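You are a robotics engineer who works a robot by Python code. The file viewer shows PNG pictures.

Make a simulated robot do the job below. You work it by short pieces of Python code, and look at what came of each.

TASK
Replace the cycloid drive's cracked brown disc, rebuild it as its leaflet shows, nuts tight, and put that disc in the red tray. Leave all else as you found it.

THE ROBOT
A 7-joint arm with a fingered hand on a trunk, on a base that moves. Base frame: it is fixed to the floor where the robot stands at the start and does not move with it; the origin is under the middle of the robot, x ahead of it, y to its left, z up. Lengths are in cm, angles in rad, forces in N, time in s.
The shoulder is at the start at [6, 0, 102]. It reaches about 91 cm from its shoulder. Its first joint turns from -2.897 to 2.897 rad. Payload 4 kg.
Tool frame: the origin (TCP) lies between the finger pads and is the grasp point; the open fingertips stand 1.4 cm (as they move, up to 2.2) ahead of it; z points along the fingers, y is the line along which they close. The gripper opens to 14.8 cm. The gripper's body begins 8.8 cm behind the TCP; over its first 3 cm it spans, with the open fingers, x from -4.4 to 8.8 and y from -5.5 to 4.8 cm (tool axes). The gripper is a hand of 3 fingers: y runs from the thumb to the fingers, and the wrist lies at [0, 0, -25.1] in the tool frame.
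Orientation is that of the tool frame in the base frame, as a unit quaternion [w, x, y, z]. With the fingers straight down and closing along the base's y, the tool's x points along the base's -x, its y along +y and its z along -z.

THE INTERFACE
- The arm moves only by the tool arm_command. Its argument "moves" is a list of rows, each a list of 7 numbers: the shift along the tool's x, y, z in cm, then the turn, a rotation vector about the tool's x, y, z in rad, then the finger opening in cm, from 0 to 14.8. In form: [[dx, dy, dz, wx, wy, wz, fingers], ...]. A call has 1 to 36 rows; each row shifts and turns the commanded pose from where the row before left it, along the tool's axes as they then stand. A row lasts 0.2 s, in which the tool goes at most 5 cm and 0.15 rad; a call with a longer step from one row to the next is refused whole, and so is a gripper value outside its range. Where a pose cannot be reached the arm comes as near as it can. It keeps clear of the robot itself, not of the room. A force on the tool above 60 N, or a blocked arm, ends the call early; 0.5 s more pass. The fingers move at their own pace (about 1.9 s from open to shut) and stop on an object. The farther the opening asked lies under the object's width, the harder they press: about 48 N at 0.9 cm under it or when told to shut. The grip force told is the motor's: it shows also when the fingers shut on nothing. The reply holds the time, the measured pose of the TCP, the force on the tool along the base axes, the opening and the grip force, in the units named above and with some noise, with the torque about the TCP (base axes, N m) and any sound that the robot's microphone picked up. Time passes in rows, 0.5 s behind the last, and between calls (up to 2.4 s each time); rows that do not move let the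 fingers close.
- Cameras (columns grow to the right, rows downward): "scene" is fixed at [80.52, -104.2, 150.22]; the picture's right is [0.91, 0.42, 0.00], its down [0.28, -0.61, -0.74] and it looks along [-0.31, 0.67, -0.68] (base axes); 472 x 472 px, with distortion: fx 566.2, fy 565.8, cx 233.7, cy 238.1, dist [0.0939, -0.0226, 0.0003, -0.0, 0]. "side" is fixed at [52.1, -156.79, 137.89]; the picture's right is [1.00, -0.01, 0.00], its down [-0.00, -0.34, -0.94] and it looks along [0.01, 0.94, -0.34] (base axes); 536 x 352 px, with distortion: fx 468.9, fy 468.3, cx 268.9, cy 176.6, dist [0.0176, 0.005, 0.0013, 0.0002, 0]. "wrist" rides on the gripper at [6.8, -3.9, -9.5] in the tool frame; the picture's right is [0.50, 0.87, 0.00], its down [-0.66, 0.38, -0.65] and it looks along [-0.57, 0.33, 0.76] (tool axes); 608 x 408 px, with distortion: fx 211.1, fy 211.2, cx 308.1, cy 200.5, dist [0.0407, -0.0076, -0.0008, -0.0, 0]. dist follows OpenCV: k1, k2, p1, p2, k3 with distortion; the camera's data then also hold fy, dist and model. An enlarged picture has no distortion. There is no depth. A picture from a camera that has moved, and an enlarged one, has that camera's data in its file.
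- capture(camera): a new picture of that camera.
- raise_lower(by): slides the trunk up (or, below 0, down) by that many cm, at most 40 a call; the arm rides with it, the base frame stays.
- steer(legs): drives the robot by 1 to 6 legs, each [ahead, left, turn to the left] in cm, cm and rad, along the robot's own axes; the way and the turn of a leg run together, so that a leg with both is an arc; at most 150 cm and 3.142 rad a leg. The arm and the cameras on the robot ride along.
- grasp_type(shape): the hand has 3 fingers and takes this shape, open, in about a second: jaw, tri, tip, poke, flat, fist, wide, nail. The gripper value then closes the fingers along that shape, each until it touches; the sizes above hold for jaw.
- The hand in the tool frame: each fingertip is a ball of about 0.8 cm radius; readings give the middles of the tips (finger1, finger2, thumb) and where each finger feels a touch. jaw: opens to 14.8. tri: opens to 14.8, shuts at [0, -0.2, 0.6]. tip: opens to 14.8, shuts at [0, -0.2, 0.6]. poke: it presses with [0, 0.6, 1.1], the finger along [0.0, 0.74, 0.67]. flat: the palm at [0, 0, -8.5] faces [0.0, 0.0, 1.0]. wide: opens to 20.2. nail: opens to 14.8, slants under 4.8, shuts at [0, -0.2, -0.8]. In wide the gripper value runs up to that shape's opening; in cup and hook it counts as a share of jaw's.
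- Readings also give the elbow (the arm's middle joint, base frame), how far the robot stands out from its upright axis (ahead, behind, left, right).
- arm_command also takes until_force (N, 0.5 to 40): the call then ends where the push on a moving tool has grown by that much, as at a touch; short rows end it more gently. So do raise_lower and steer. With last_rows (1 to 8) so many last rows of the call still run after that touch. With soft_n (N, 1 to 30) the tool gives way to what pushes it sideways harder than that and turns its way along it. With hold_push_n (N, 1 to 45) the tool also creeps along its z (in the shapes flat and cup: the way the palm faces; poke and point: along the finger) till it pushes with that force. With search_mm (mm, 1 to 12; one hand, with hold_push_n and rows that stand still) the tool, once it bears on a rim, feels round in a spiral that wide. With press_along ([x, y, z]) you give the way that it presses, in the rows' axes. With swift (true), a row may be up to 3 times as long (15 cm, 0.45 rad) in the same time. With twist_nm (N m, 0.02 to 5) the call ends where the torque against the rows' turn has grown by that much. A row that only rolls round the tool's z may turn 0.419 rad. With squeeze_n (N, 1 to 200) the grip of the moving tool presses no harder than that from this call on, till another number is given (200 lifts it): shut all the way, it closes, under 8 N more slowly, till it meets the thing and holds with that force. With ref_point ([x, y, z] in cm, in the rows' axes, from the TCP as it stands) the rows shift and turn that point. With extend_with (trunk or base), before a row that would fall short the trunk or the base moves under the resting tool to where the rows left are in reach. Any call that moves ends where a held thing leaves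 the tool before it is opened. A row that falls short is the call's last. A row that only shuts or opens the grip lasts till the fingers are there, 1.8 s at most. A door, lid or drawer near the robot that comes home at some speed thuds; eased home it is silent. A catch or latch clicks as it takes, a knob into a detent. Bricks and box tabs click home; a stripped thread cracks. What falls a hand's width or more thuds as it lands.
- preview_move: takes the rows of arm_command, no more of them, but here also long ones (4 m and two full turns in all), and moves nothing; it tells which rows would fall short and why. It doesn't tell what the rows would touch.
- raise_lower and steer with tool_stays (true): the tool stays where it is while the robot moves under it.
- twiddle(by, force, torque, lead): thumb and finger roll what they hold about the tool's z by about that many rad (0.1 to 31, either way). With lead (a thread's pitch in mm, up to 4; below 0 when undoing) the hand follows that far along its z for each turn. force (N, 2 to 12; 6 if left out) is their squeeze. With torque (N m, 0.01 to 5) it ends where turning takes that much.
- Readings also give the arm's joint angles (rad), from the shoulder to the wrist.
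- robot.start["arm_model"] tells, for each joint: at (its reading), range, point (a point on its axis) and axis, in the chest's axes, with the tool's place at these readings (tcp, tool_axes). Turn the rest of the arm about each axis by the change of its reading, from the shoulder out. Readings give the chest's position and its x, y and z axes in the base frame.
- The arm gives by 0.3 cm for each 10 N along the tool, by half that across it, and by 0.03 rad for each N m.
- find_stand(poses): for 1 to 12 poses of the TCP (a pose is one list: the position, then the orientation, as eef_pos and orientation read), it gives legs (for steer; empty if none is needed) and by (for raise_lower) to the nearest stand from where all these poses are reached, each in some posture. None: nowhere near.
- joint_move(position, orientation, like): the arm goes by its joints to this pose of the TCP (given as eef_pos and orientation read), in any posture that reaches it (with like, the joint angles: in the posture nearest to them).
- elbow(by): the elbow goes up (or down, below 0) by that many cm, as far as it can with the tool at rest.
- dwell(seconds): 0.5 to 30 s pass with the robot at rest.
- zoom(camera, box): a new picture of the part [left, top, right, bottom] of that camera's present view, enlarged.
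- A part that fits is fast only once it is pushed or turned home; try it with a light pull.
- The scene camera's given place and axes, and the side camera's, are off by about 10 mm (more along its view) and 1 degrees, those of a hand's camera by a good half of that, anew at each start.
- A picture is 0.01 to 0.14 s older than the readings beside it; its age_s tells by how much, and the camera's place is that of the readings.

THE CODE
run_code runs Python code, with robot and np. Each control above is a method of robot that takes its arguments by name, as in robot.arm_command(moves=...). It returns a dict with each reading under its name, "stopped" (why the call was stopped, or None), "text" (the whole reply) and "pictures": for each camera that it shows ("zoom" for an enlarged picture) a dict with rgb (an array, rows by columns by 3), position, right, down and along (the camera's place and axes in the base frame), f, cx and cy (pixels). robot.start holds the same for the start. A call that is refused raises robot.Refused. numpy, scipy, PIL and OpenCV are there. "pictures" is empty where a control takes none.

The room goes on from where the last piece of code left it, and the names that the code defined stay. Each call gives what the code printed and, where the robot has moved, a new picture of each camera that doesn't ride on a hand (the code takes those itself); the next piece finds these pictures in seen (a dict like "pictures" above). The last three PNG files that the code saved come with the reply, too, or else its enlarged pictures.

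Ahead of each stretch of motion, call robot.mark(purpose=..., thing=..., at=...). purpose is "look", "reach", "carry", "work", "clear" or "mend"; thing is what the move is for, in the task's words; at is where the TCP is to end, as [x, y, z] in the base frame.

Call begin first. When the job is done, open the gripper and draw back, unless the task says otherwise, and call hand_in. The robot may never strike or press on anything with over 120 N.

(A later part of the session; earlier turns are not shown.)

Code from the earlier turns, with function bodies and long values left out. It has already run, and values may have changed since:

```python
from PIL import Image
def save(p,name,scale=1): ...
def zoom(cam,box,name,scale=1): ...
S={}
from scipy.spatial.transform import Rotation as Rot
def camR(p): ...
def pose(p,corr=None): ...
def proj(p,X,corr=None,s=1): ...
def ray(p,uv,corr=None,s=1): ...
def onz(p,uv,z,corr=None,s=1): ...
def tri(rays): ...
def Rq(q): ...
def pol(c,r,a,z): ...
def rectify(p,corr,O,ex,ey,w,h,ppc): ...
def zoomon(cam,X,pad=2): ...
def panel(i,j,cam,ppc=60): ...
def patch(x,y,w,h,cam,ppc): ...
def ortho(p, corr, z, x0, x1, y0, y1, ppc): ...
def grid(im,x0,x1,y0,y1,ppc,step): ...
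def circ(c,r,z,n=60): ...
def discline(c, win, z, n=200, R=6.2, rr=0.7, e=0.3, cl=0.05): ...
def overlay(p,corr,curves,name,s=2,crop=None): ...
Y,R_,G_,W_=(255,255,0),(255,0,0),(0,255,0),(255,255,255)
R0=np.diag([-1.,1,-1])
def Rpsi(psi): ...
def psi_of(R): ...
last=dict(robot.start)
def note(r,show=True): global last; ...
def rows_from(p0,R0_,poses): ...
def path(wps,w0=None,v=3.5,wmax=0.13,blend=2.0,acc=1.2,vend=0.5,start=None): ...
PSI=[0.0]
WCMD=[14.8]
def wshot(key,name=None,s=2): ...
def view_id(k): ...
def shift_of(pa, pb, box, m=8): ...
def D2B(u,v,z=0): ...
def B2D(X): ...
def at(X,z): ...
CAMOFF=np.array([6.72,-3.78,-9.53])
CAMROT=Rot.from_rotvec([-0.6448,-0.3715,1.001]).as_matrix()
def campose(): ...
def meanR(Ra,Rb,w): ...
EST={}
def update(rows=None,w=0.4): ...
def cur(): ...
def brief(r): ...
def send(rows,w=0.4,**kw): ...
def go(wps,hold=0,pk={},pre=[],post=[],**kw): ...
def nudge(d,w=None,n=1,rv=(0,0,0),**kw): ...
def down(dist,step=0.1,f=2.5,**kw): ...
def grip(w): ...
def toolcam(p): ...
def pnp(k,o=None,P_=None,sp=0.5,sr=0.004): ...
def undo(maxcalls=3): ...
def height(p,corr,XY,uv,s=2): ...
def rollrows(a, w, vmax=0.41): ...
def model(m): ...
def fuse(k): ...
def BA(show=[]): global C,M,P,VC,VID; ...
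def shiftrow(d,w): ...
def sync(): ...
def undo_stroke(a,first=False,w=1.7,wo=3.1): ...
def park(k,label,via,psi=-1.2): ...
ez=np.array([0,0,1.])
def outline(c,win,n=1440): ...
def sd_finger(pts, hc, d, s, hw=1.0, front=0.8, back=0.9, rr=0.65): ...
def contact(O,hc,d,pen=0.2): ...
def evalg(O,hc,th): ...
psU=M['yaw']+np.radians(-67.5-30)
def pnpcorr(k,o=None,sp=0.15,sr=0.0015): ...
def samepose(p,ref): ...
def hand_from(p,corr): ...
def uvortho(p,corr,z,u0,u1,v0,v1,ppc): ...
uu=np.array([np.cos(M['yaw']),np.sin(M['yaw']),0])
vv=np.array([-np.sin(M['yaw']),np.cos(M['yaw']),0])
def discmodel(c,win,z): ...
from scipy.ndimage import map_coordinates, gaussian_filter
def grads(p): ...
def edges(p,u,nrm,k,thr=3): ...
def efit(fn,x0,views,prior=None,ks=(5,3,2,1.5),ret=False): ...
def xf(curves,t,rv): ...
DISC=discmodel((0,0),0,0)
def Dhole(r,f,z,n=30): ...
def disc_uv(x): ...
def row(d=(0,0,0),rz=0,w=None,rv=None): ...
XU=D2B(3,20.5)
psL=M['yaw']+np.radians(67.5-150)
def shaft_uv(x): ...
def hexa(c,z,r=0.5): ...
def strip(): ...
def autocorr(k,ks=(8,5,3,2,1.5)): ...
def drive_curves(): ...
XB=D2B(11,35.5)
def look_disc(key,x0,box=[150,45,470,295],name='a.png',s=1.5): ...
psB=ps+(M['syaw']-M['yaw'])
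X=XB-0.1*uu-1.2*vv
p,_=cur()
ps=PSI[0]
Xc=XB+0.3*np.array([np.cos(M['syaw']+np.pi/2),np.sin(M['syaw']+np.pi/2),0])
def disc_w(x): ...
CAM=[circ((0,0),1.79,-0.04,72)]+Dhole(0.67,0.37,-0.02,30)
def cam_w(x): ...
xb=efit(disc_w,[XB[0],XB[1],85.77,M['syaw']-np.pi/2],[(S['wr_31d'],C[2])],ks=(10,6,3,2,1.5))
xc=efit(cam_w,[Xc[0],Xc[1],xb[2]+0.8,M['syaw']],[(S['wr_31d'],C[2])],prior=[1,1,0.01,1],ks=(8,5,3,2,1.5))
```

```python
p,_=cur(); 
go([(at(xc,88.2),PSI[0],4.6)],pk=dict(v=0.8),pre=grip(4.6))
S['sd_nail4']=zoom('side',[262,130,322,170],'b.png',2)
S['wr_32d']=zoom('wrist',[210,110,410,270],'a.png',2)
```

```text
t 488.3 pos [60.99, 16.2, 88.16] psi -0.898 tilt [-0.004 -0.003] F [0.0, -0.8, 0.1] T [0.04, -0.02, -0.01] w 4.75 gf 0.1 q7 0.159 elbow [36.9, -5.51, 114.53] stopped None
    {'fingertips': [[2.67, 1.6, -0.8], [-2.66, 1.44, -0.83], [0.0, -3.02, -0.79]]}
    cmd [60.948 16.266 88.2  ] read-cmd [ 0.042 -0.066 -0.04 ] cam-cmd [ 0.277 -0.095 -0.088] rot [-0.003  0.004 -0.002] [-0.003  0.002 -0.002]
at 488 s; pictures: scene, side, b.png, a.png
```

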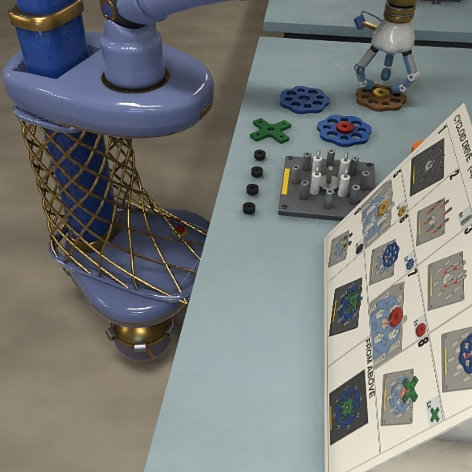

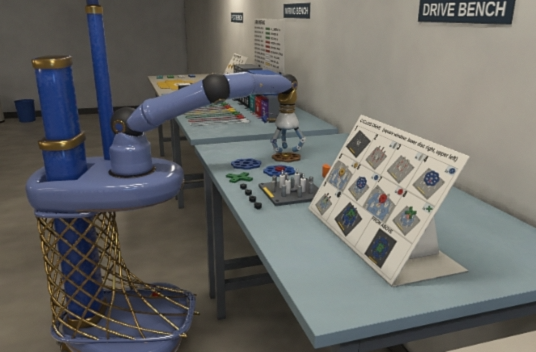

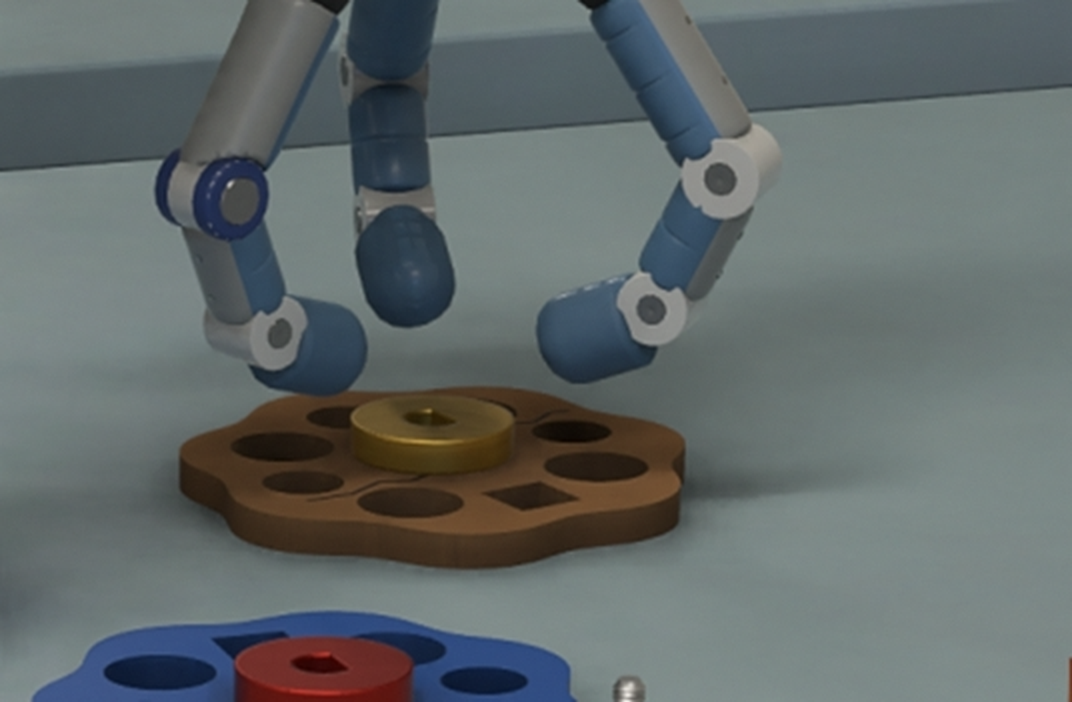

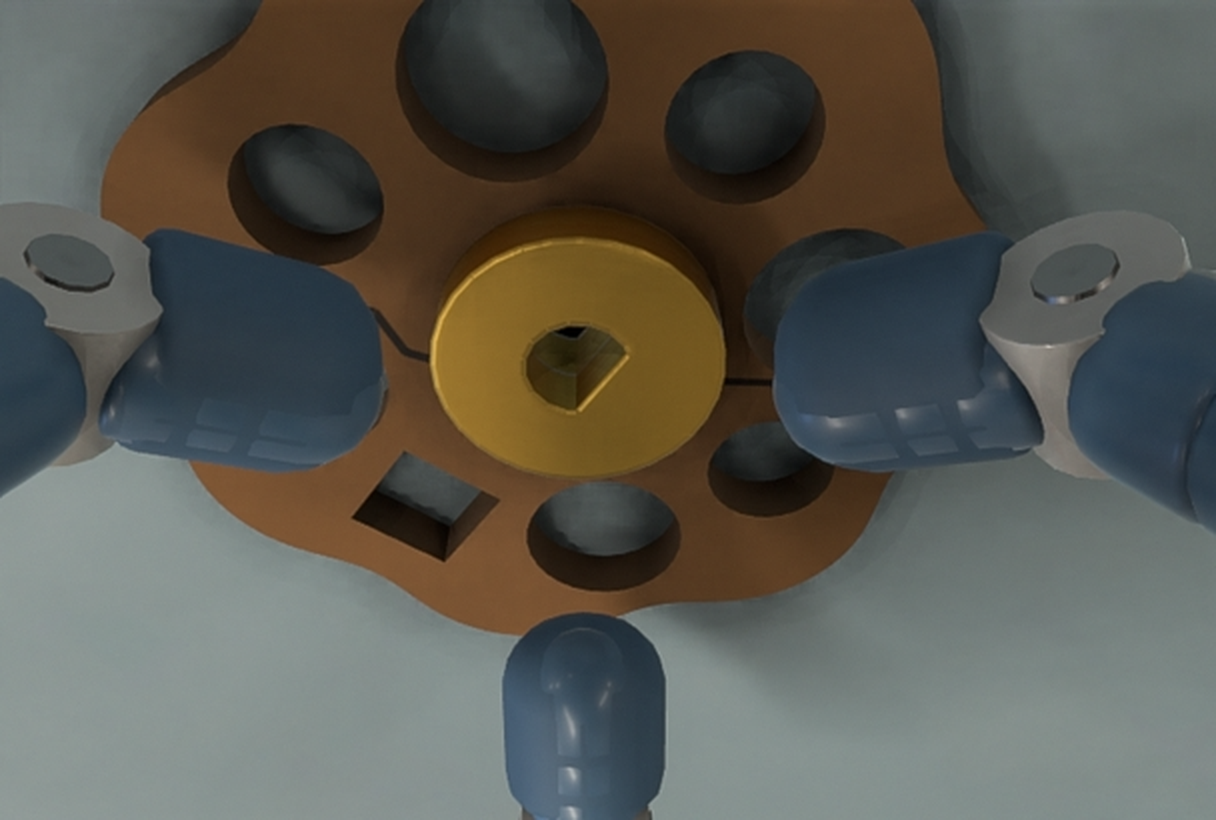

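```python
fuse('wr_32d')
xb_=efit(disc_w,xb,[(S['wr_32d'],C[2])],ks=(10,6,3,2,1.5))
xc_=efit(cam_w,[xc[0],xc[1],xb_[2]+0.8,xc[3]],[(S['wr_32d'],C[2])],prior=[1,1,0.01,1],ks=(8,5,3,2,1.5))
t,R=hand_from(S['wr_32d'],C[2]); d=xc_[:3]-t; print(d,R[:2,2])
EST['p']=t
go([(at(xc_,xb_[2]+0.6),PSI[0],4.6)],pk=dict(v=0.7,vend=0.3),until_force=3)
down(0.9,f=2.5)
S['sd_b']=zoom('side',[262,135,322,175],'b.png',2)
```

```text
efit n=509/828 med=0.23 [61.239 15.87  85.822 -1.005]
   efit n=115/132 med=0.26 [61.099 16.176 86.665  0.663]
[-0.009 -0.009 -1.471] [-0.003 -0.003]
t 489.5 pos [61.05, 16.17, 86.43] psi -0.898 tilt [-0.004 -0.003] F [-0.1, 0.6, 0.4] T [-0.02, 0.01, -0.01] w 4.75 gf 0.1 q7 0.168 elbow [36.92, -5.64, 114.18] stopped None
    {'fingertips': [[2.67, 1.6, -0.8], [-2.66, 1.44, -0.83], [0.0, -3.02, -0.79]]}
    cmd [61.099 16.176 86.422] read-cmd [-0.049 -0.006  0.008] cam-cmd [-0.089 -0.062 -0.046] rot [-0.003  0.004 -0.002] [-0.002  0.003 -0.002]
t 491.8 pos [60.92, 16.18, 85.75] psi -0.898 tilt [-0.004 -0.003] F [0.7, -0.6, 1.7] T [0.02, -0.04, -0.04] w 4.73 gf 0.2 q7 0.173 elbow [37.11, -5.53, 113.99] stopped stopped in row 9: the force on the tool changed by as much as was asked; the commanded pose now lies on the row's line, as far along as the tool got
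    {'fingertips': [[2.75, 1.47, -0.78], [-2.66, 1.44, -0.83], [0.0, -3.02, -0.79]], 'touch': [[2.42, 1.22, -0.05], [-2.45, 1.04, -0.01], None]}
    cam tcp [61.004 16.182 85.696]
at 492 s; pictures: scene, side, b.png
```

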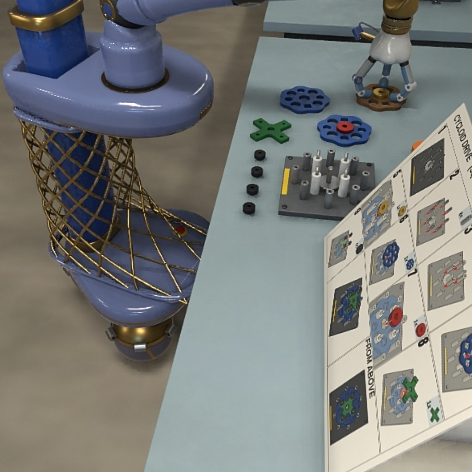

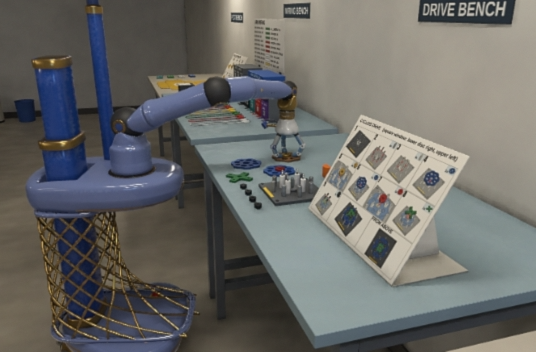

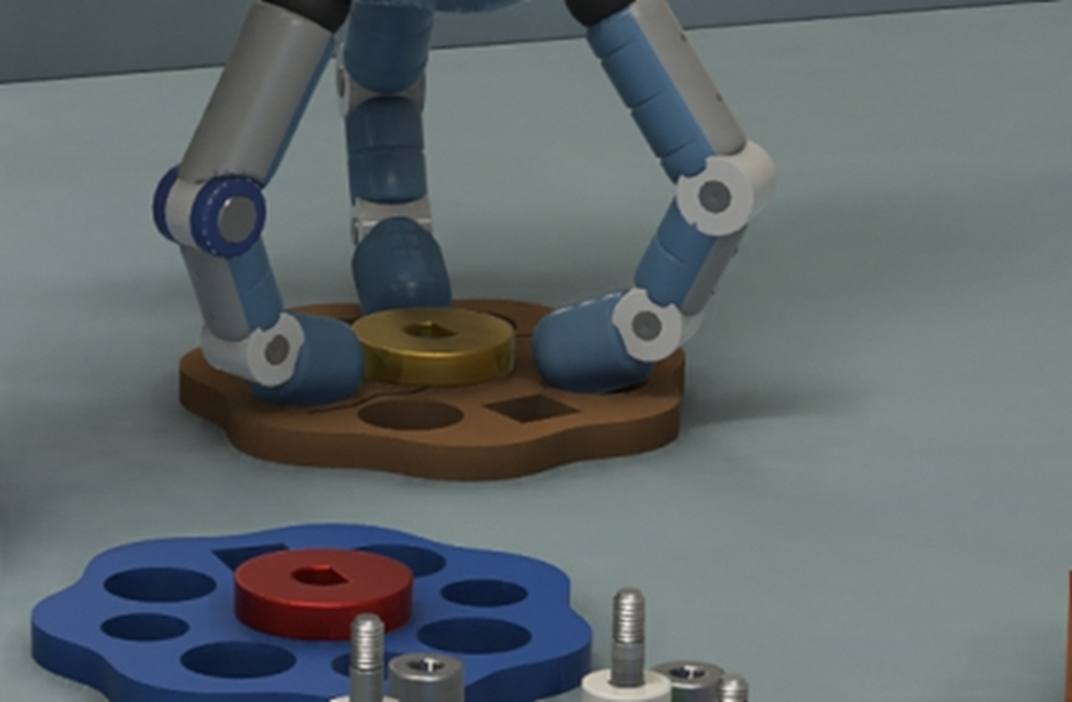

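```python
send(grip(2.2)*3,squeeze_n=5)
Xs=np.array([M['sx'],M['sy'],0])+0.3*np.array([np.cos(M['syaw']+np.pi/2),np.sin(M['syaw']+np.pi/2),0])
robot.mark(purpose='carry',thing='yellow cam',at=list(at(Xs,85.8)))
send(row(0.3*ez)*2+row(0.6*ez)*3,until_force=4)
S['sd_b']=zoom('side',[262,130,322,170],'b.png',2)
S['wr_33d']=zoom('wrist',[230,170,390,300],'a.png',2)
```

```text
t 493.0 pos [60.92, 16.25, 85.73] psi -0.898 tilt [-0.004 -0.003] F [-0.04, 0.02, 1.26] T [-0.01, 0.0, 0.0] w 3.14 gf 4.2 q7 0.173 elbow [37.11, -5.53, 113.99] stopped None
    {'fingertips': [[1.87, 1.08, -0.92], [-2.01, 1.19, -0.73], [0.03, -2.33, -0.77]], 'touch': [[1.59, 0.81, -0.61], [-1.45, 0.92, -0.73], [0.11, -1.92, -0.49]]}
    cmd [60.962 16.181 85.723] read-cmd [-0.042  0.069  0.007] cam-cmd [ 0.041  0.007 -0.084] rot [0.    0.001 0.001] [-0.001  0.    -0.001]
t 494.5 pos [61.04, 16.24, 88.18] psi -0.898 tilt [-0.003 -0.001] F [0.5, -0.3, -1.0] T [-0.01, 0.0, 0.0] w 2.93 gf 5.4 q7 0.159 elbow [37.05, -5.6, 115.07] stopped None
    {'fingertips': [[1.85, 1.08, -0.83], [-1.92, 1.04, -0.88], [0.03, -2.33, -0.77]], 'touch': [[1.5, 0.66, -0.1], [-1.52, 0.81, 0.01], [0.14, -1.95, -0.11]]}
    cmd [60.962 16.196 88.108] read-cmd [0.078 0.044 0.072] cam-cmd [0.104 0.018 0.051] rot [ 0.002 -0.     0.001] [ 0.001 -0.002  0.001]
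at 495 s; pictures: scene, side, b.png, a.png
```

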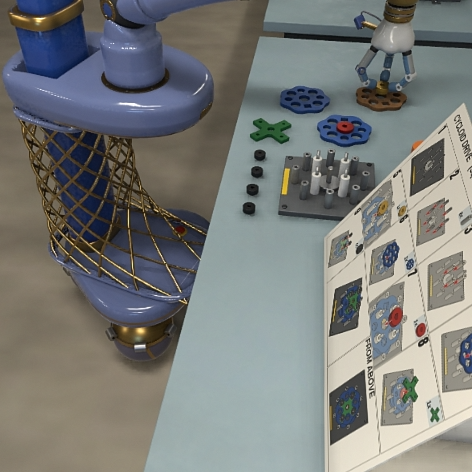

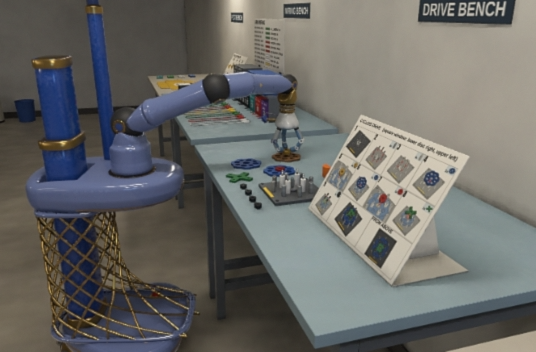

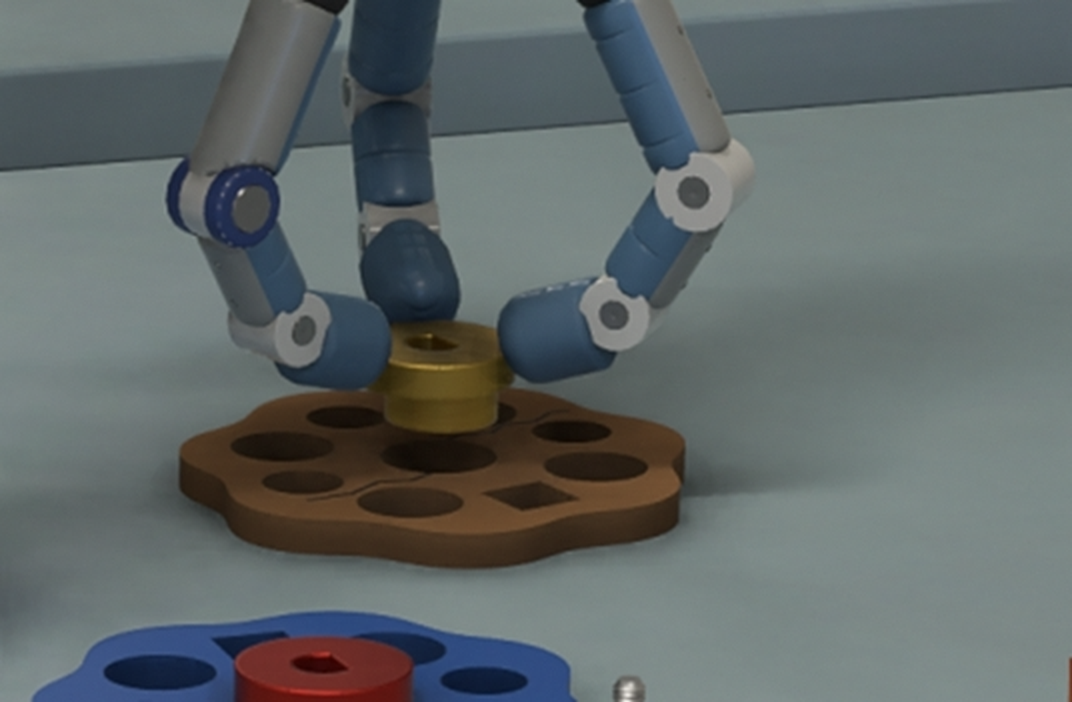

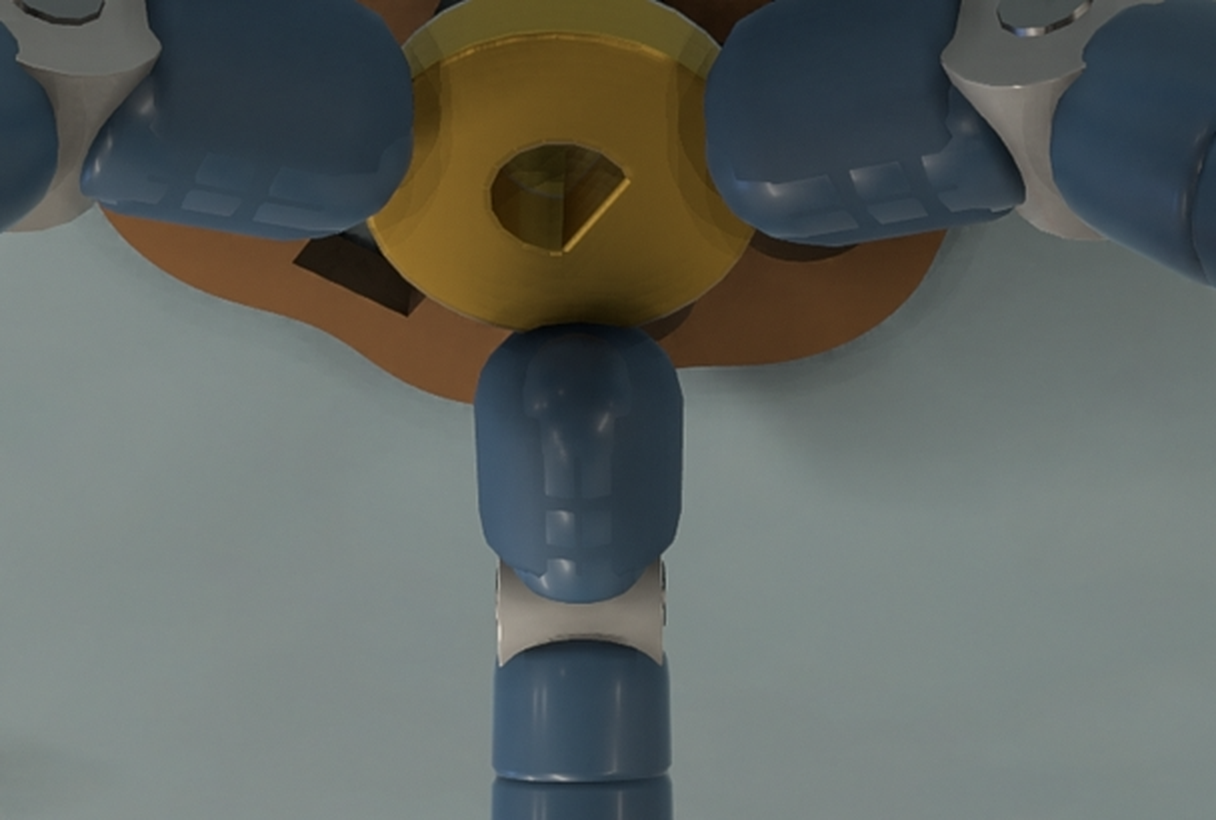

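```python
S['wr_33c']=zoom('wrist',[260,150,360,240],'t.png')
def flat_tool(p):
    # the wrist camera in a level frame that rides with the hand (z up, origin at the TCP, axes as at psi=0)
    q=dict(p); q['position']=R0@CAMOFF; q['right'],q['down'],q['along']=(R0@CAMROT).T; return q
FT=flat_tool(S['wr_33c'])
CAM2=[circ((0,0),1.77,-0.02,90)]+Dhole(0.67,0.37,-0.02,30)
def cam_w(x): return xf(xf(CAM2,0,[0,0,x[3]]),np.array(x[:3]),[x[4],x[5],0] if len(x)>4 else [0,0,0])
xh=efit(cam_w,[0,0,0.35,0.68+0.898,0,0],[(FT,C[2])],prior=[1,1,1,1,0.05,0.05],ks=(25,15,8,5,3,2))
overlay(FT,C[2],[(c_,G_) for c_ in cam_w(xh)],'a.png',2)
```

```text
efit n=101/150 med=0.20 [ 0.057 -0.043  0.342  1.509 -0.01   0.022]
at 495 s; pictures: t.png, a.png
```

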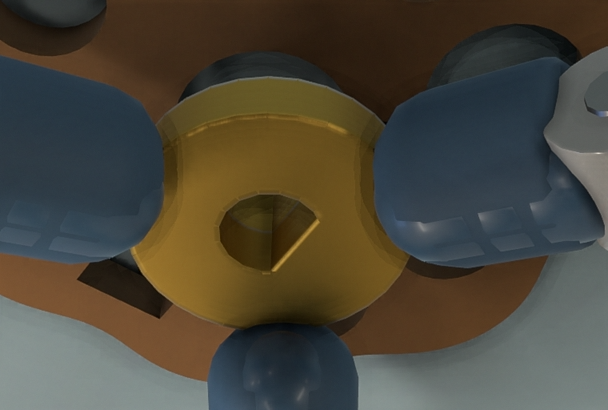

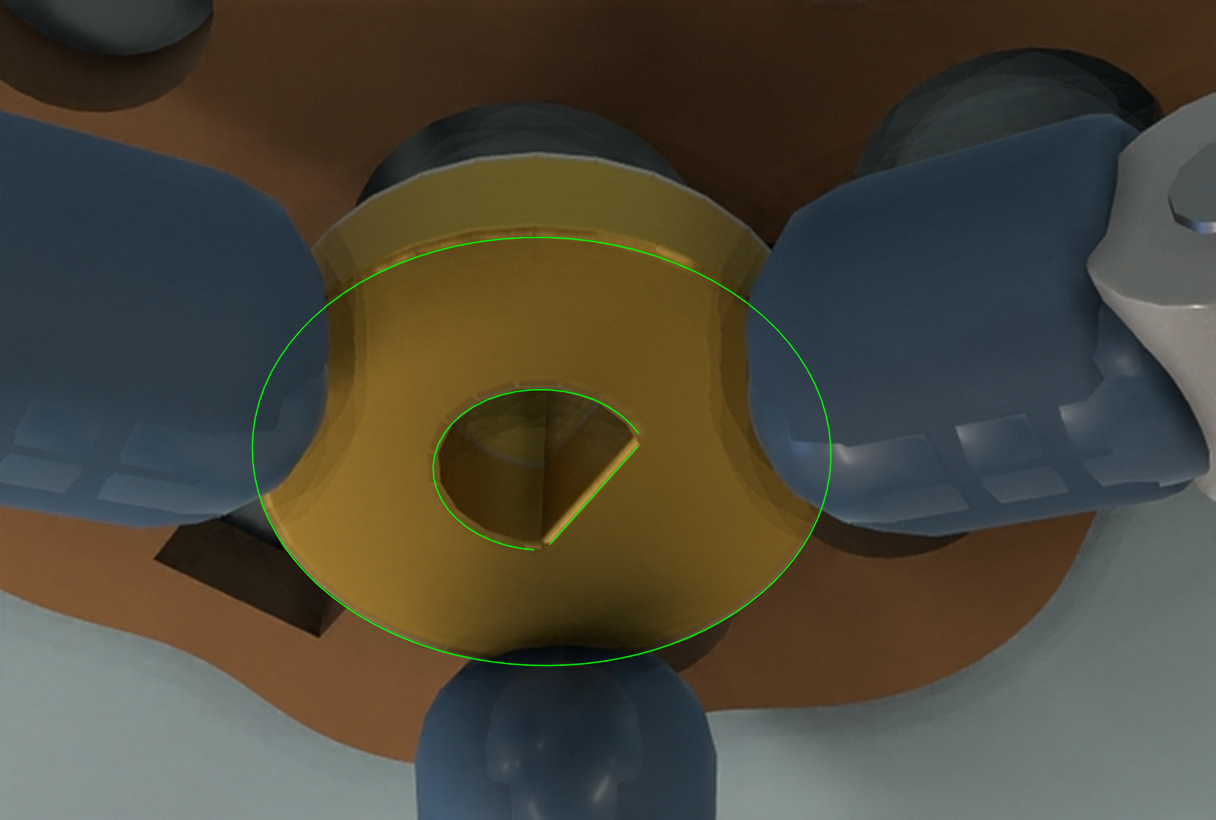

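```python
def lineang(p,corr,a,b,z,s=2):
    A_,B_=onz(p,a,z,corr,s),onz(p,b,z,corr,s); d=B_-A_; return np.arctan2(d[1],d[0]),np.linalg.norm(d),(A_+B_)/2
def flatang(p,corr,c,ang,ppc=150,name=None):
    # direction of the D's flat from the straight edges in a top view
    O=np.array(c,float); a=np.array([np.cos(ang),np.sin(ang),0]); l=np.array([-a[1],a[0],0])
    im=rectify(p,corr,O+1.0*a+1.0*l,-l,-a,2,2,ppc).astype(float)
    if name: Image.fromarray(grid(im.astype(np.uint8),-1,1,-1,1,ppc,0.5)).save(name)
    g=np.sqrt(im+4).sum(2); g=gaussian_filter(g,1.0); best=[]
    xs=np.linspace(-0.38,0.38,40); ys=np.linspace(0.2,0.55,60)
    for th in np.linspace(-0.25,0.25,101):
        X_,Y_=np.meshgrid(xs,ys); U_=Y_*np.cos(th)-X_*np.sin(th); V_=Y_*np.sin(th)+X_*np.cos(th)
        pr=map_coordinates(g,[(1-U_)*ppc,(1-V_)*ppc],order=1).mean(1); best.append((np.sum(np.diff(pr)**2),th))
    return ang+max(best)[1]
print(lineang(FT,C[2],(546,543),(637,442),xh[2]))
aF=flatang(FT,C[2],xh[:3],xh[3],name='b.png'); print(aF)
psS=M['syaw']-aF; print(psS)
off=Rot.from_rotvec([0,0,psS]).apply([xh[0],xh[1],0]); X=Xs-off
p,_=cur()
go([(at(p,89.0),PSI[0],2.2),(at(X,89.0),psS,2.2),(at(X,87.7),psS,2.2)],pk=dict(v=2.2,blend=1.0,acc=0.6))
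S['wr_34d']=zoom('wrist',[170,70,450,290],'a.png',2)
S['sd_b']=zoom('side',[218,138,278,178],'c.png',2)
```

```text
(np.float64(3.067157992077435), np.float64(1.0091306858972577), array([0.046, 0.296, 0.342]))
1.4985109542464858
-0.9394065853834964
t 497.6 pos [45.71, 7.76, 87.65] psi -0.934 tilt [0.007 0.001] F [-0.2, -0.6, -1.3] T [0.0, -0.03, 0.0] w 2.9 gf 5.4 q7 0.407 elbow [27.07, -17.74, 121.92] stopped None
    {'fingertips': [[1.85, 1.08, -0.83], [-1.92, 1.04, -0.88], [0.03, -2.33, -0.77]], 'touch': [[1.54, 0.68, -0.09], [-1.54, 0.81, -0.12], [0.07, -1.94, -0.12]]}
    cmd [45.736  7.895 87.7  ] read-cmd [-0.026 -0.135 -0.05 ] cam-cmd [-0.096 -0.071 -0.091] rot [ 0.001 -0.007  0.006] [ 0.002 -0.008  0.005]
at 498 s; pictures: scene, side, b.png, a.png, c.png
```

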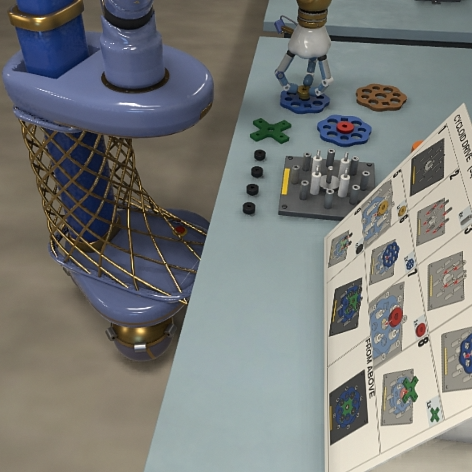

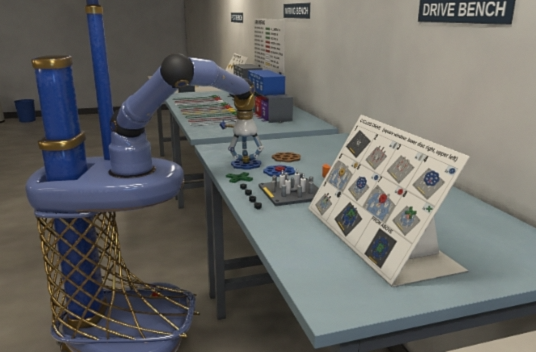

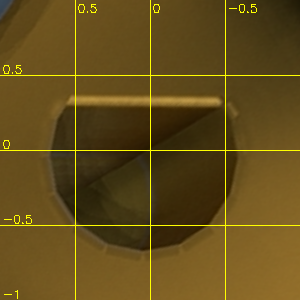

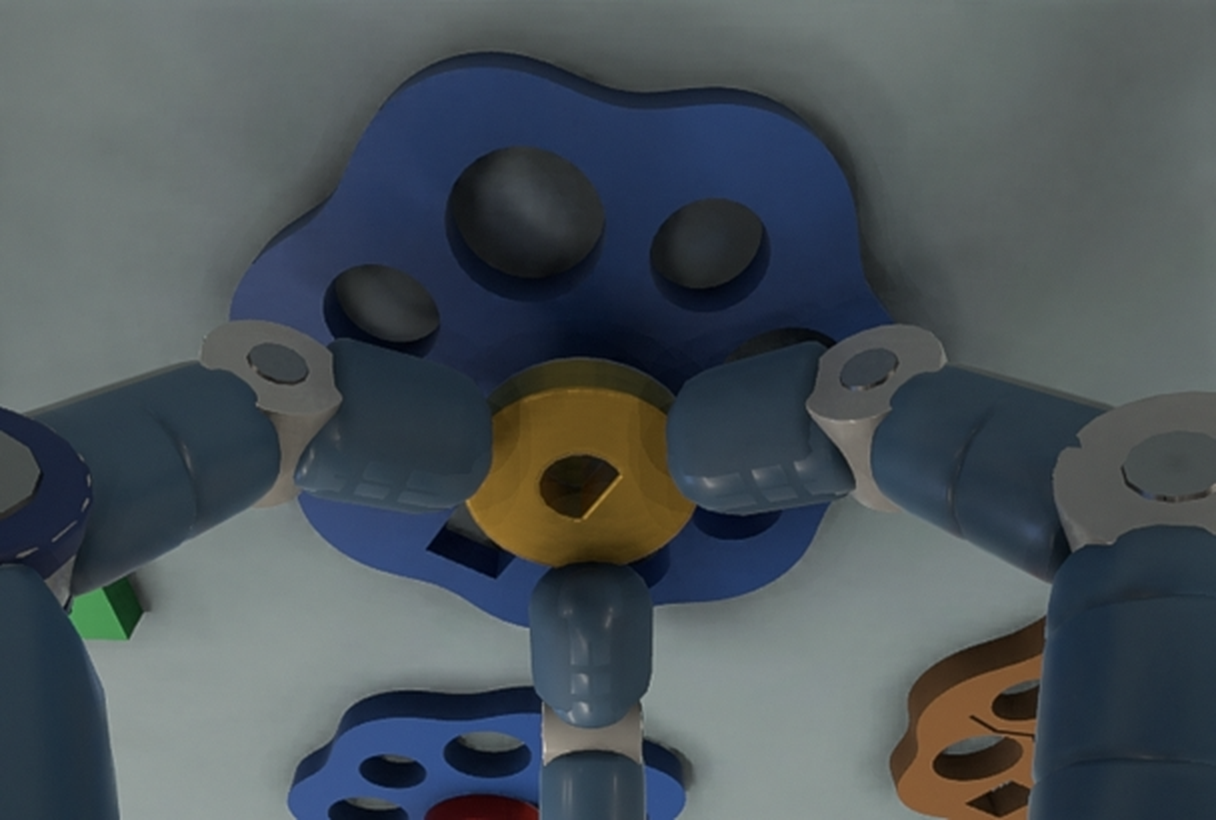

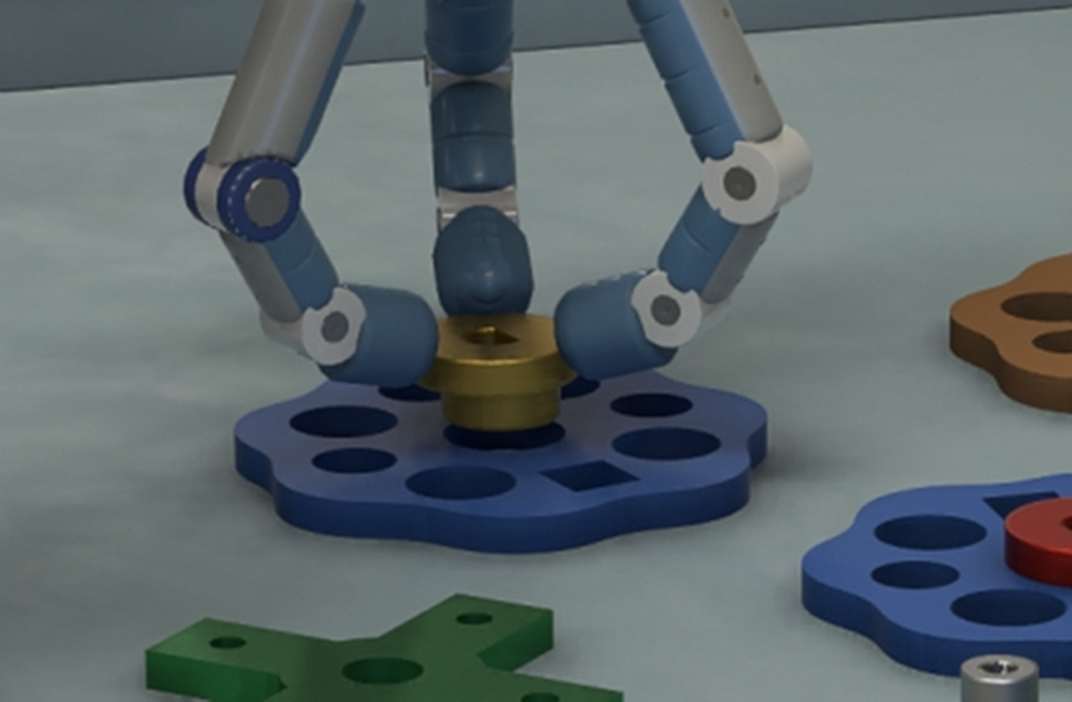

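```python
fuse('wr_34d'); S['sd_34']=S['sd_b']; S['sc_34']=zoom('scene',[266,55,345,134],'t.png')
xsp=efit(disc_w,[M['sx'],M['sy'],85.78,M['syaw']-np.pi/2],[(S['wr_34d'],C[2])],ks=(10,6,3,2,1.5))
def tie(p,c0,curves,ks=(8,5,3,2,1.5)):
    v=efit(lambda x:curves,np.zeros(3),[(p,lambda x:c0+np.r_[x,0,0,0])],prior=[1,1,0.3],ks=ks); return c0+np.r_[v,0,0,0]
c0=tie(S['sc_34'],C[0],disc_w(xsp)); c1=tie(S['sd_34'],C[1],disc_w(xsp))
t,R=hand_from(S['wr_34d'],C[2])
x0=np.r_[t+Rot.from_rotvec([0,0,PSI[0]]).apply(xh[:3]),aF+PSI[0],0,0]
CAM2=[circ((0,0),1.78,-0.02,90)]+Dhole(0.67,0.36,-0.02,30)
xc=efit(cam_w,x0,[(S['wr_34d'],C[2]),(S['sc_34'],c0),(S['sd_34'],c1)],prior=[1,1,1,0.01,0.03,0.03],ks=(4,3,2,1.5))
print('x0',x0,'flat',flatang(S['wr_34d'],C[2],xc[:3],xc[3]),'want',xsp[3]+np.pi/2)
def boss(x,side=-1): return xf(xf([circ((0,side*0.3),1.25,-1.58,60),circ((0,0),1.8,-0.78,60)],0,[0,0,x[3]]),np.array(x[:3]),[x[4],x[5],0] if len(x)>4 else [0,0,0])
bc=boss(xc)[0][:-1].mean(0); print('boss',bc,'hole',xsp[:3],'d',xsp[:3]-bc)
cu=[(c_,G_) for c_ in cam_w(xc)]+[(c_,R_) for c_ in boss(xc)]+[(c_,Y) for c_ in disc_w(xsp)]
overlay(S['sd_34'],c1,cu,'a.png',3,crop=(500,400,1100,800)); overlay(S['sc_34'],c0,cu,'b.png',3,crop=(400,450,1000,950))
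```

```text
efit n=478/828 med=0.26 [45.905  7.503 85.839 -1.01 ]
   efit n=565/828 med=0.21 [ 0.045 -0.159  0.384]
   efit n=671/828 med=0.33 [-0.005 -0.101  0.495]
   efit n=285/450 med=0.45 [45.705  7.754 87.894  0.562 -0.014 -0.004]
x0 [45.674  7.72  87.972  0.561  0.     0.   ] flat 0.5721638227074274 want 0.5610360227984081
boss [45.871  7.478 86.319] hole [45.905  7.503 85.839] d [ 0.034  0.025 -0.479]
at 498 s; pictures: t.png, a.png, b.png
```

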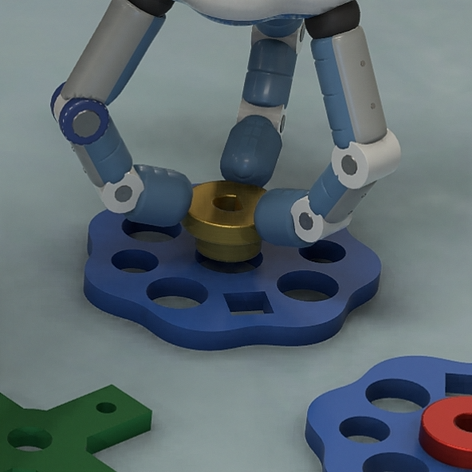

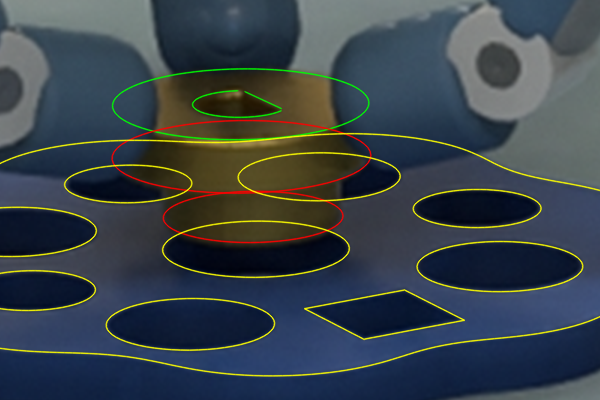

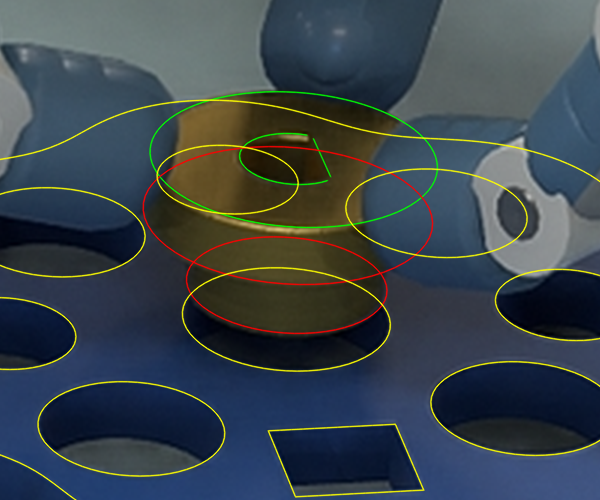

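```python
send(row((0.03,0.025,-0.2),-0.008)+row(-0.15*ez)*2+row(-0.1*ez)*10,until_force=2)
S['wr_35d']=zoom('wrist',[170,70,450,290],'a.png',1.5)
S['sd_35']=zoom('side',[218,138,278,178],'c.png',2)
```

```text
t 500.6 pos [45.74, 7.86, 86.36] psi -0.944 tilt [0.008 0.003] F [0.0, 0.1, 0.5] T [0.03, 0.0, -0.01] w 2.91 gf 4.7 q7 0.436 elbow [27.91, -17.43, 121.46] stopped stopped in row 13: the force on the tool changed by as much as was asked; the commanded pose now lies on the row's line, as far along as the tool got
    {'fingertips': [[1.91, 0.88, -0.74], [-1.92, 1.04, -0.88], [0.03, -2.33, -0.77]], 'touch': [[1.6, 0.71, -0.14], [-1.59, 0.6, -0.04], [0.15, -1.93, -0.18]]}
    cam tcp [45.892  7.747 86.399]
at 501 s; pictures: scene, side, a.png, c.png
```

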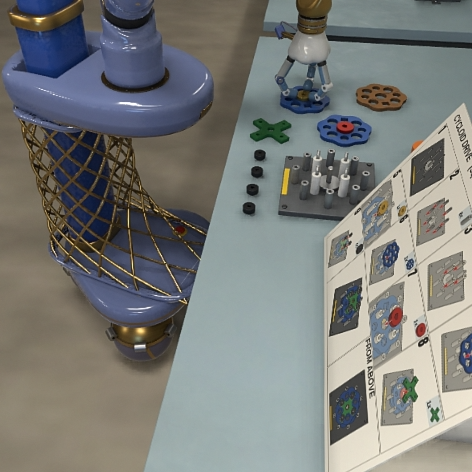

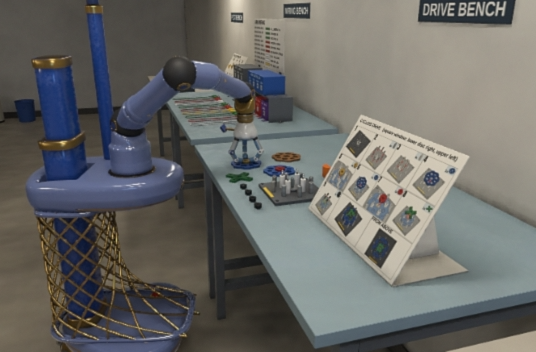

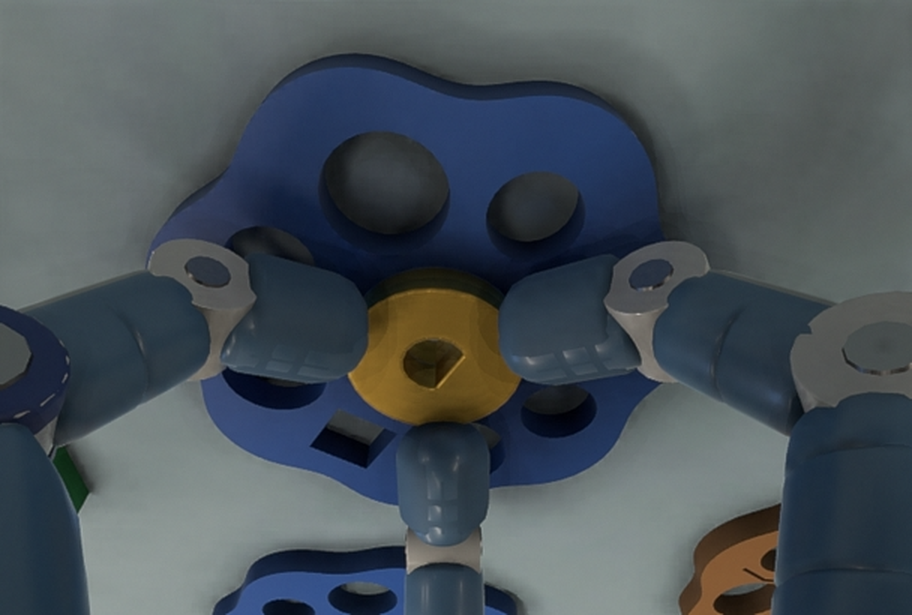

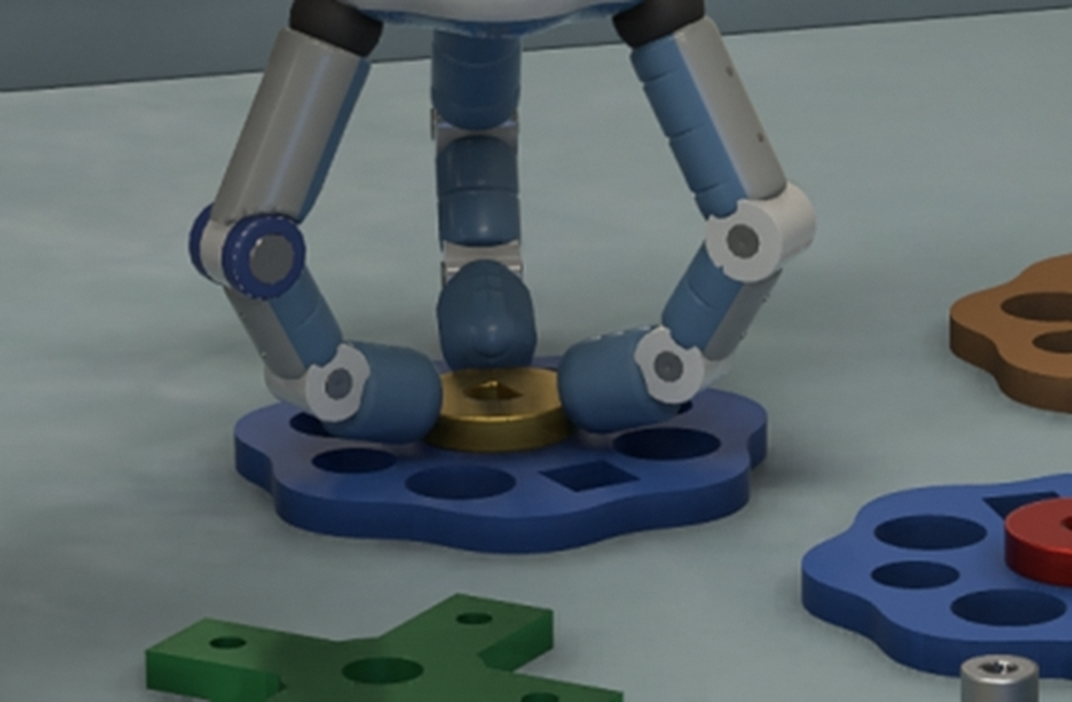

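```python
fuse('wr_35d')
xsp=efit(disc_w,xsp,[(S['wr_35d'],C[2])],ks=(10,6,3,2,1.5))
xc=efit(cam_w,[xsp[0]-0.16,xsp[1]+0.25,xsp[2]+0.8,0.56],[(S['wr_35d'],C[2])],prior=[1,1,0.01,0.02],ks=(4,3,2,1.5))
print('flat',flatang(S['wr_35d'],C[2],xc[:3],xc[3]),'want',xsp[3]+np.pi/2)
def inhand(key,x0,ks=(8,5,3,2,1.5)):
    FT=flat_tool(S[key]); x=efit(disc_w,x0,[(FT,C[2])],ks=ks)
    Rm=Rot.from_rotvec([x[4],x[5],0]).as_matrix(); n=Rm[:,2]; hs=[]
    for a in (150,30,-90):
        q=5.4*np.array([np.cos(np.radians(a)),np.sin(np.radians(a))]); hs.append(-(x[2]-((q-x[:2])@n[:2])/n[2]))
    print(key,'top edge in tool z at f1,f2,thumb',np.round(hs,2)); return x
g=Rot.from_rotvec([0,0,M['yaw']-psU]).apply([0.27,-1.02,0])
for k in ['wr_22d','wr_23d','wr_24d']: inhand(k,[g[0],g[1],-0.5,M['yaw']+np.pi/2-psU,0,0])
g=Rot.from_rotvec([0,0,M['yaw']-psL]).apply([0.31,1.2,0])
inhand('wr_26d',[g[0],g[1],-0.55,M['yaw']-np.pi/2-psL,0,0])
for k in ['wr_28d','wr_30d']: inhand(k,[g[0],g[1],-0.05,M['yaw']-np.pi/2-psL,0,0])
```

```text
efit n=510/828 med=0.23 [45.957  7.49  85.812 -1.012]
   efit n=90/150 med=0.21 [45.702  7.741 86.724  0.562]
flat 0.5674500316953625 want 0.5591758174481338
   efit n=578/828 med=0.27 [ 0.98   0.396 -0.472  3.258  0.004 -0.002]
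wr_22d top edge in tool z at f1,f2,thumb [0.47 0.46 0.5 ]
   efit n=640/828 med=0.28 [ 0.972  0.355 -0.489  3.26   0.005 -0.004]
wr_23d top edge in tool z at f1,f2,thumb [0.5  0.46 0.52]
   efit n=690/828 med=0.22 [ 1.001  0.336 -0.514  3.255  0.001  0.004]
wr_24d top edge in tool z at f1,f2,thumb [0.49 0.53 0.52]
   efit n=551/828 med=0.26 [-1.155  0.462 -0.545 -0.133 -0.003 -0.003]
wr_26d top edge in tool z at f1,f2,thumb [0.56 0.53 0.52]
   efit n=573/828 med=0.28 [-1.064  0.497 -0.025 -0.118  0.005 -0.001]
wr_28d top edge in tool z at f1,f2,thumb [0.02 0.01 0.05]
   efit n=682/828 med=0.23 [-1.113  0.438 -0.051 -0.117  0.009 -0.005]
wr_30d top edge in tool z at f1,f2,thumb [0.05 0.   0.1 ]
at 501 s; pictures: none, as the robot has not moved
```

```python
t,R=hand_from(S['wr_35d'],C[2]); EST['p']=t
robot.mark(purpose='clear',thing='yellow cam',at=list(at(t,88.5)))
send(grip(4.6))
def grasp_pose(x,far,lower_like=True,shift=0.0):
    # x: disc pose (x,y,z,window angle); hand centre and psi for the far finger at 157.5 deg from the window
    win=x[3]; a=win+np.pi/2
    d=np.array([np.cos(a+np.radians(67.5)),np.sin(a+np.radians(67.5)),0]) if lower_like else np.array([np.cos(a+np.radians(112.5)),np.sin(a+np.radians(112.5)),0])
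    o=np.array([-0.45 if lower_like else 0.45,-1.12,0]); hc=np.array([x[0],x[1],0])+Rot.from_rotvec([0,0,a]).apply(o)-shift*d
    th=np.arctan2(d[1],d[0]); ps=th-np.radians({'f1':150,'f2':30,'t':-90}[far]); ps=(ps+1.3+np.pi)%(2*np.pi)-np.pi-1.3
    return hc,ps,d
hc,psG,dfar=grasp_pose(xsp,'f1',shift=0.1); print(hc,psG,dfar)
robot.mark(purpose='reach',thing='new blue disc',at=list(at(hc,86.45)))
p,_=cur()
go([(at(p,87.8),PSI[0],4.6),(at(hc,88.8),psG,4.6)],pk=dict(v=1.5,blend=0.6))
note(robot.grasp_type(shape='jaw'),False); print(last['fingertips'],last['width']); WCMD[0]=14.8
S['wr_36d']=zoom('wrist',[150,45,470,295],'a.png',1.5)
```

```text
t 501.8 pos [45.74, 7.85, 86.34] psi -0.944 tilt [0.008 0.003] F [-0.07, -0.07, 0.1] T [-0.02, -0.01, 0.06] w 4.74 gf 0.0 q7 0.438 elbow [27.91, -17.43, 121.46] stopped None
    {'fingertips': [[2.7, 1.45, -0.79], [-2.8, 1.52, -0.79], [-0.02, -3.16, -0.78]]}
    cmd [45.816  7.803 86.38 ] read-cmd [-0.076  0.047 -0.04 ] cam-cmd [ 0.08  -0.054  0.002] rot [ 0.001  0.001 -0.001] [-0.001 -0.001  0.001]
[46.186  6.203  0.   ] -0.8807208154471884 [-0.166  0.986  0.   ]
t 502.9 pos [46.21, 6.21, 88.92] psi -0.883 tilt [-0.001 -0.002] F [-0.4, -0.2, 0.2] T [-0.05, 0.03, -0.02] w 4.75 gf 0.0 q7 0.314 elbow [26.4, -18.52, 121.71] stopped None
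    {'fingertips': [[2.7, 1.45, -0.79], [-2.8, 1.52, -0.79], [-0.02, -3.16, -0.78]]}
    cmd [46.186  6.203 88.8  ] read-cmd [0.024 0.007 0.12 ] cam-cmd [-0.116  0.095 -0.033] rot [-0.002  0.001 -0.002] [-0.    -0.001 -0.001]
[[7.0, 4.04, 0.62], [-7.08, 4.0, 0.65], [0.0, -8.18, 0.59]] 14.05
at 504 s; pictures: scene, side, a.png
```

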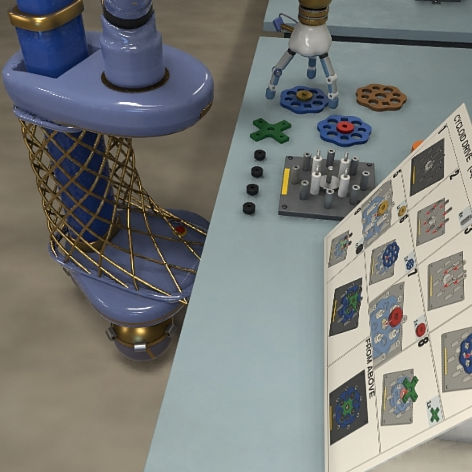

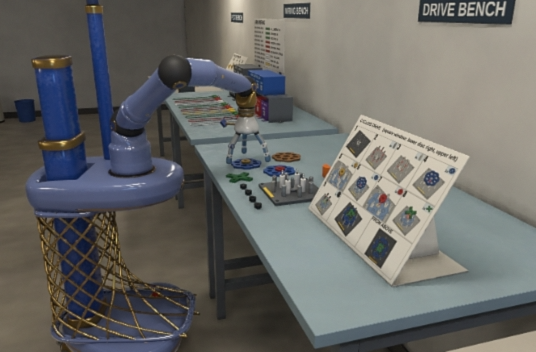

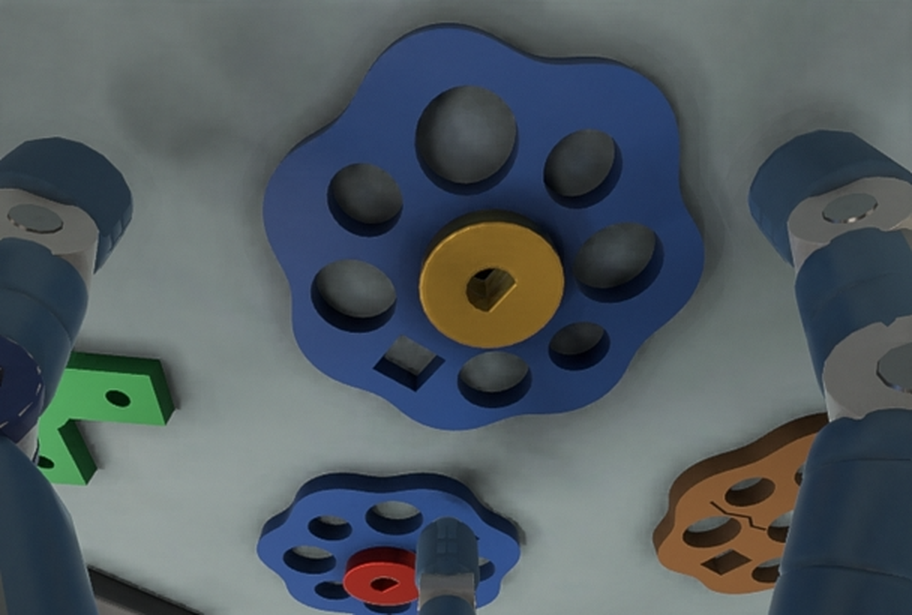

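```python
fuse('wr_36d')
xsp=efit(disc_w,xsp,[(S['wr_36d'],C[2])],ks=(10,6,3,2,1.5))
xc=efit(cam_w,[xsp[0]-0.16,xsp[1]+0.25,xsp[2]+0.8,0.56],[(S['wr_36d'],C[2])],prior=[1,1,0.01,0.02],ks=(4,3,2,1.5))
print('flat',flatang(S['wr_36d'],C[2],xc[:3],xc[3]),'want',xsp[3]+np.pi/2)
xup=efit(disc_w,[XU[0],XU[1],85.8,M['yaw']+np.pi/2],[(S['wr_36d'],C[2]),(S['sc_up'],C[0])],ks=(14,8,5,3,2,1.5))
Oup=outline(xup[:2],xup[3])
for ll in (True,False):
    hc,ps,d=grasp_pose(xsp,'f1',ll,0.1)
    for s in (7.3,7.6):
        print(ll,s,[round(sd_finger(Oup,hc[:2],np.array([np.cos(ps+a),np.sin(ps+a)]),s).min(),2) for a in np.radians([150,30,-90])])
```

```text
efit n=750/828 med=0.22 [45.881  7.51  85.88  -1.01 ]
   efit n=139/150 med=0.25 [45.679  7.749 86.794  0.56 ]
flat 0.5599753337160527 want 0.561206204794259
   efit n=1230/1656 med=0.27 [57.87  -0.875 85.805  1.874]
True 7.3 [np.float64(12.65), np.float64(0.04), np.float64(10.94)]
True 7.6 [np.float64(12.9), np.float64(-0.25), np.float64(11.13)]
False 7.3 [np.float64(14.2), np.float64(5.11), np.float64(4.94)]
False 7.6 [np.float64(14.5), np.float64(5.18), np.float64(4.95)]
at 504 s; pictures: none, as the robot has not moved
```

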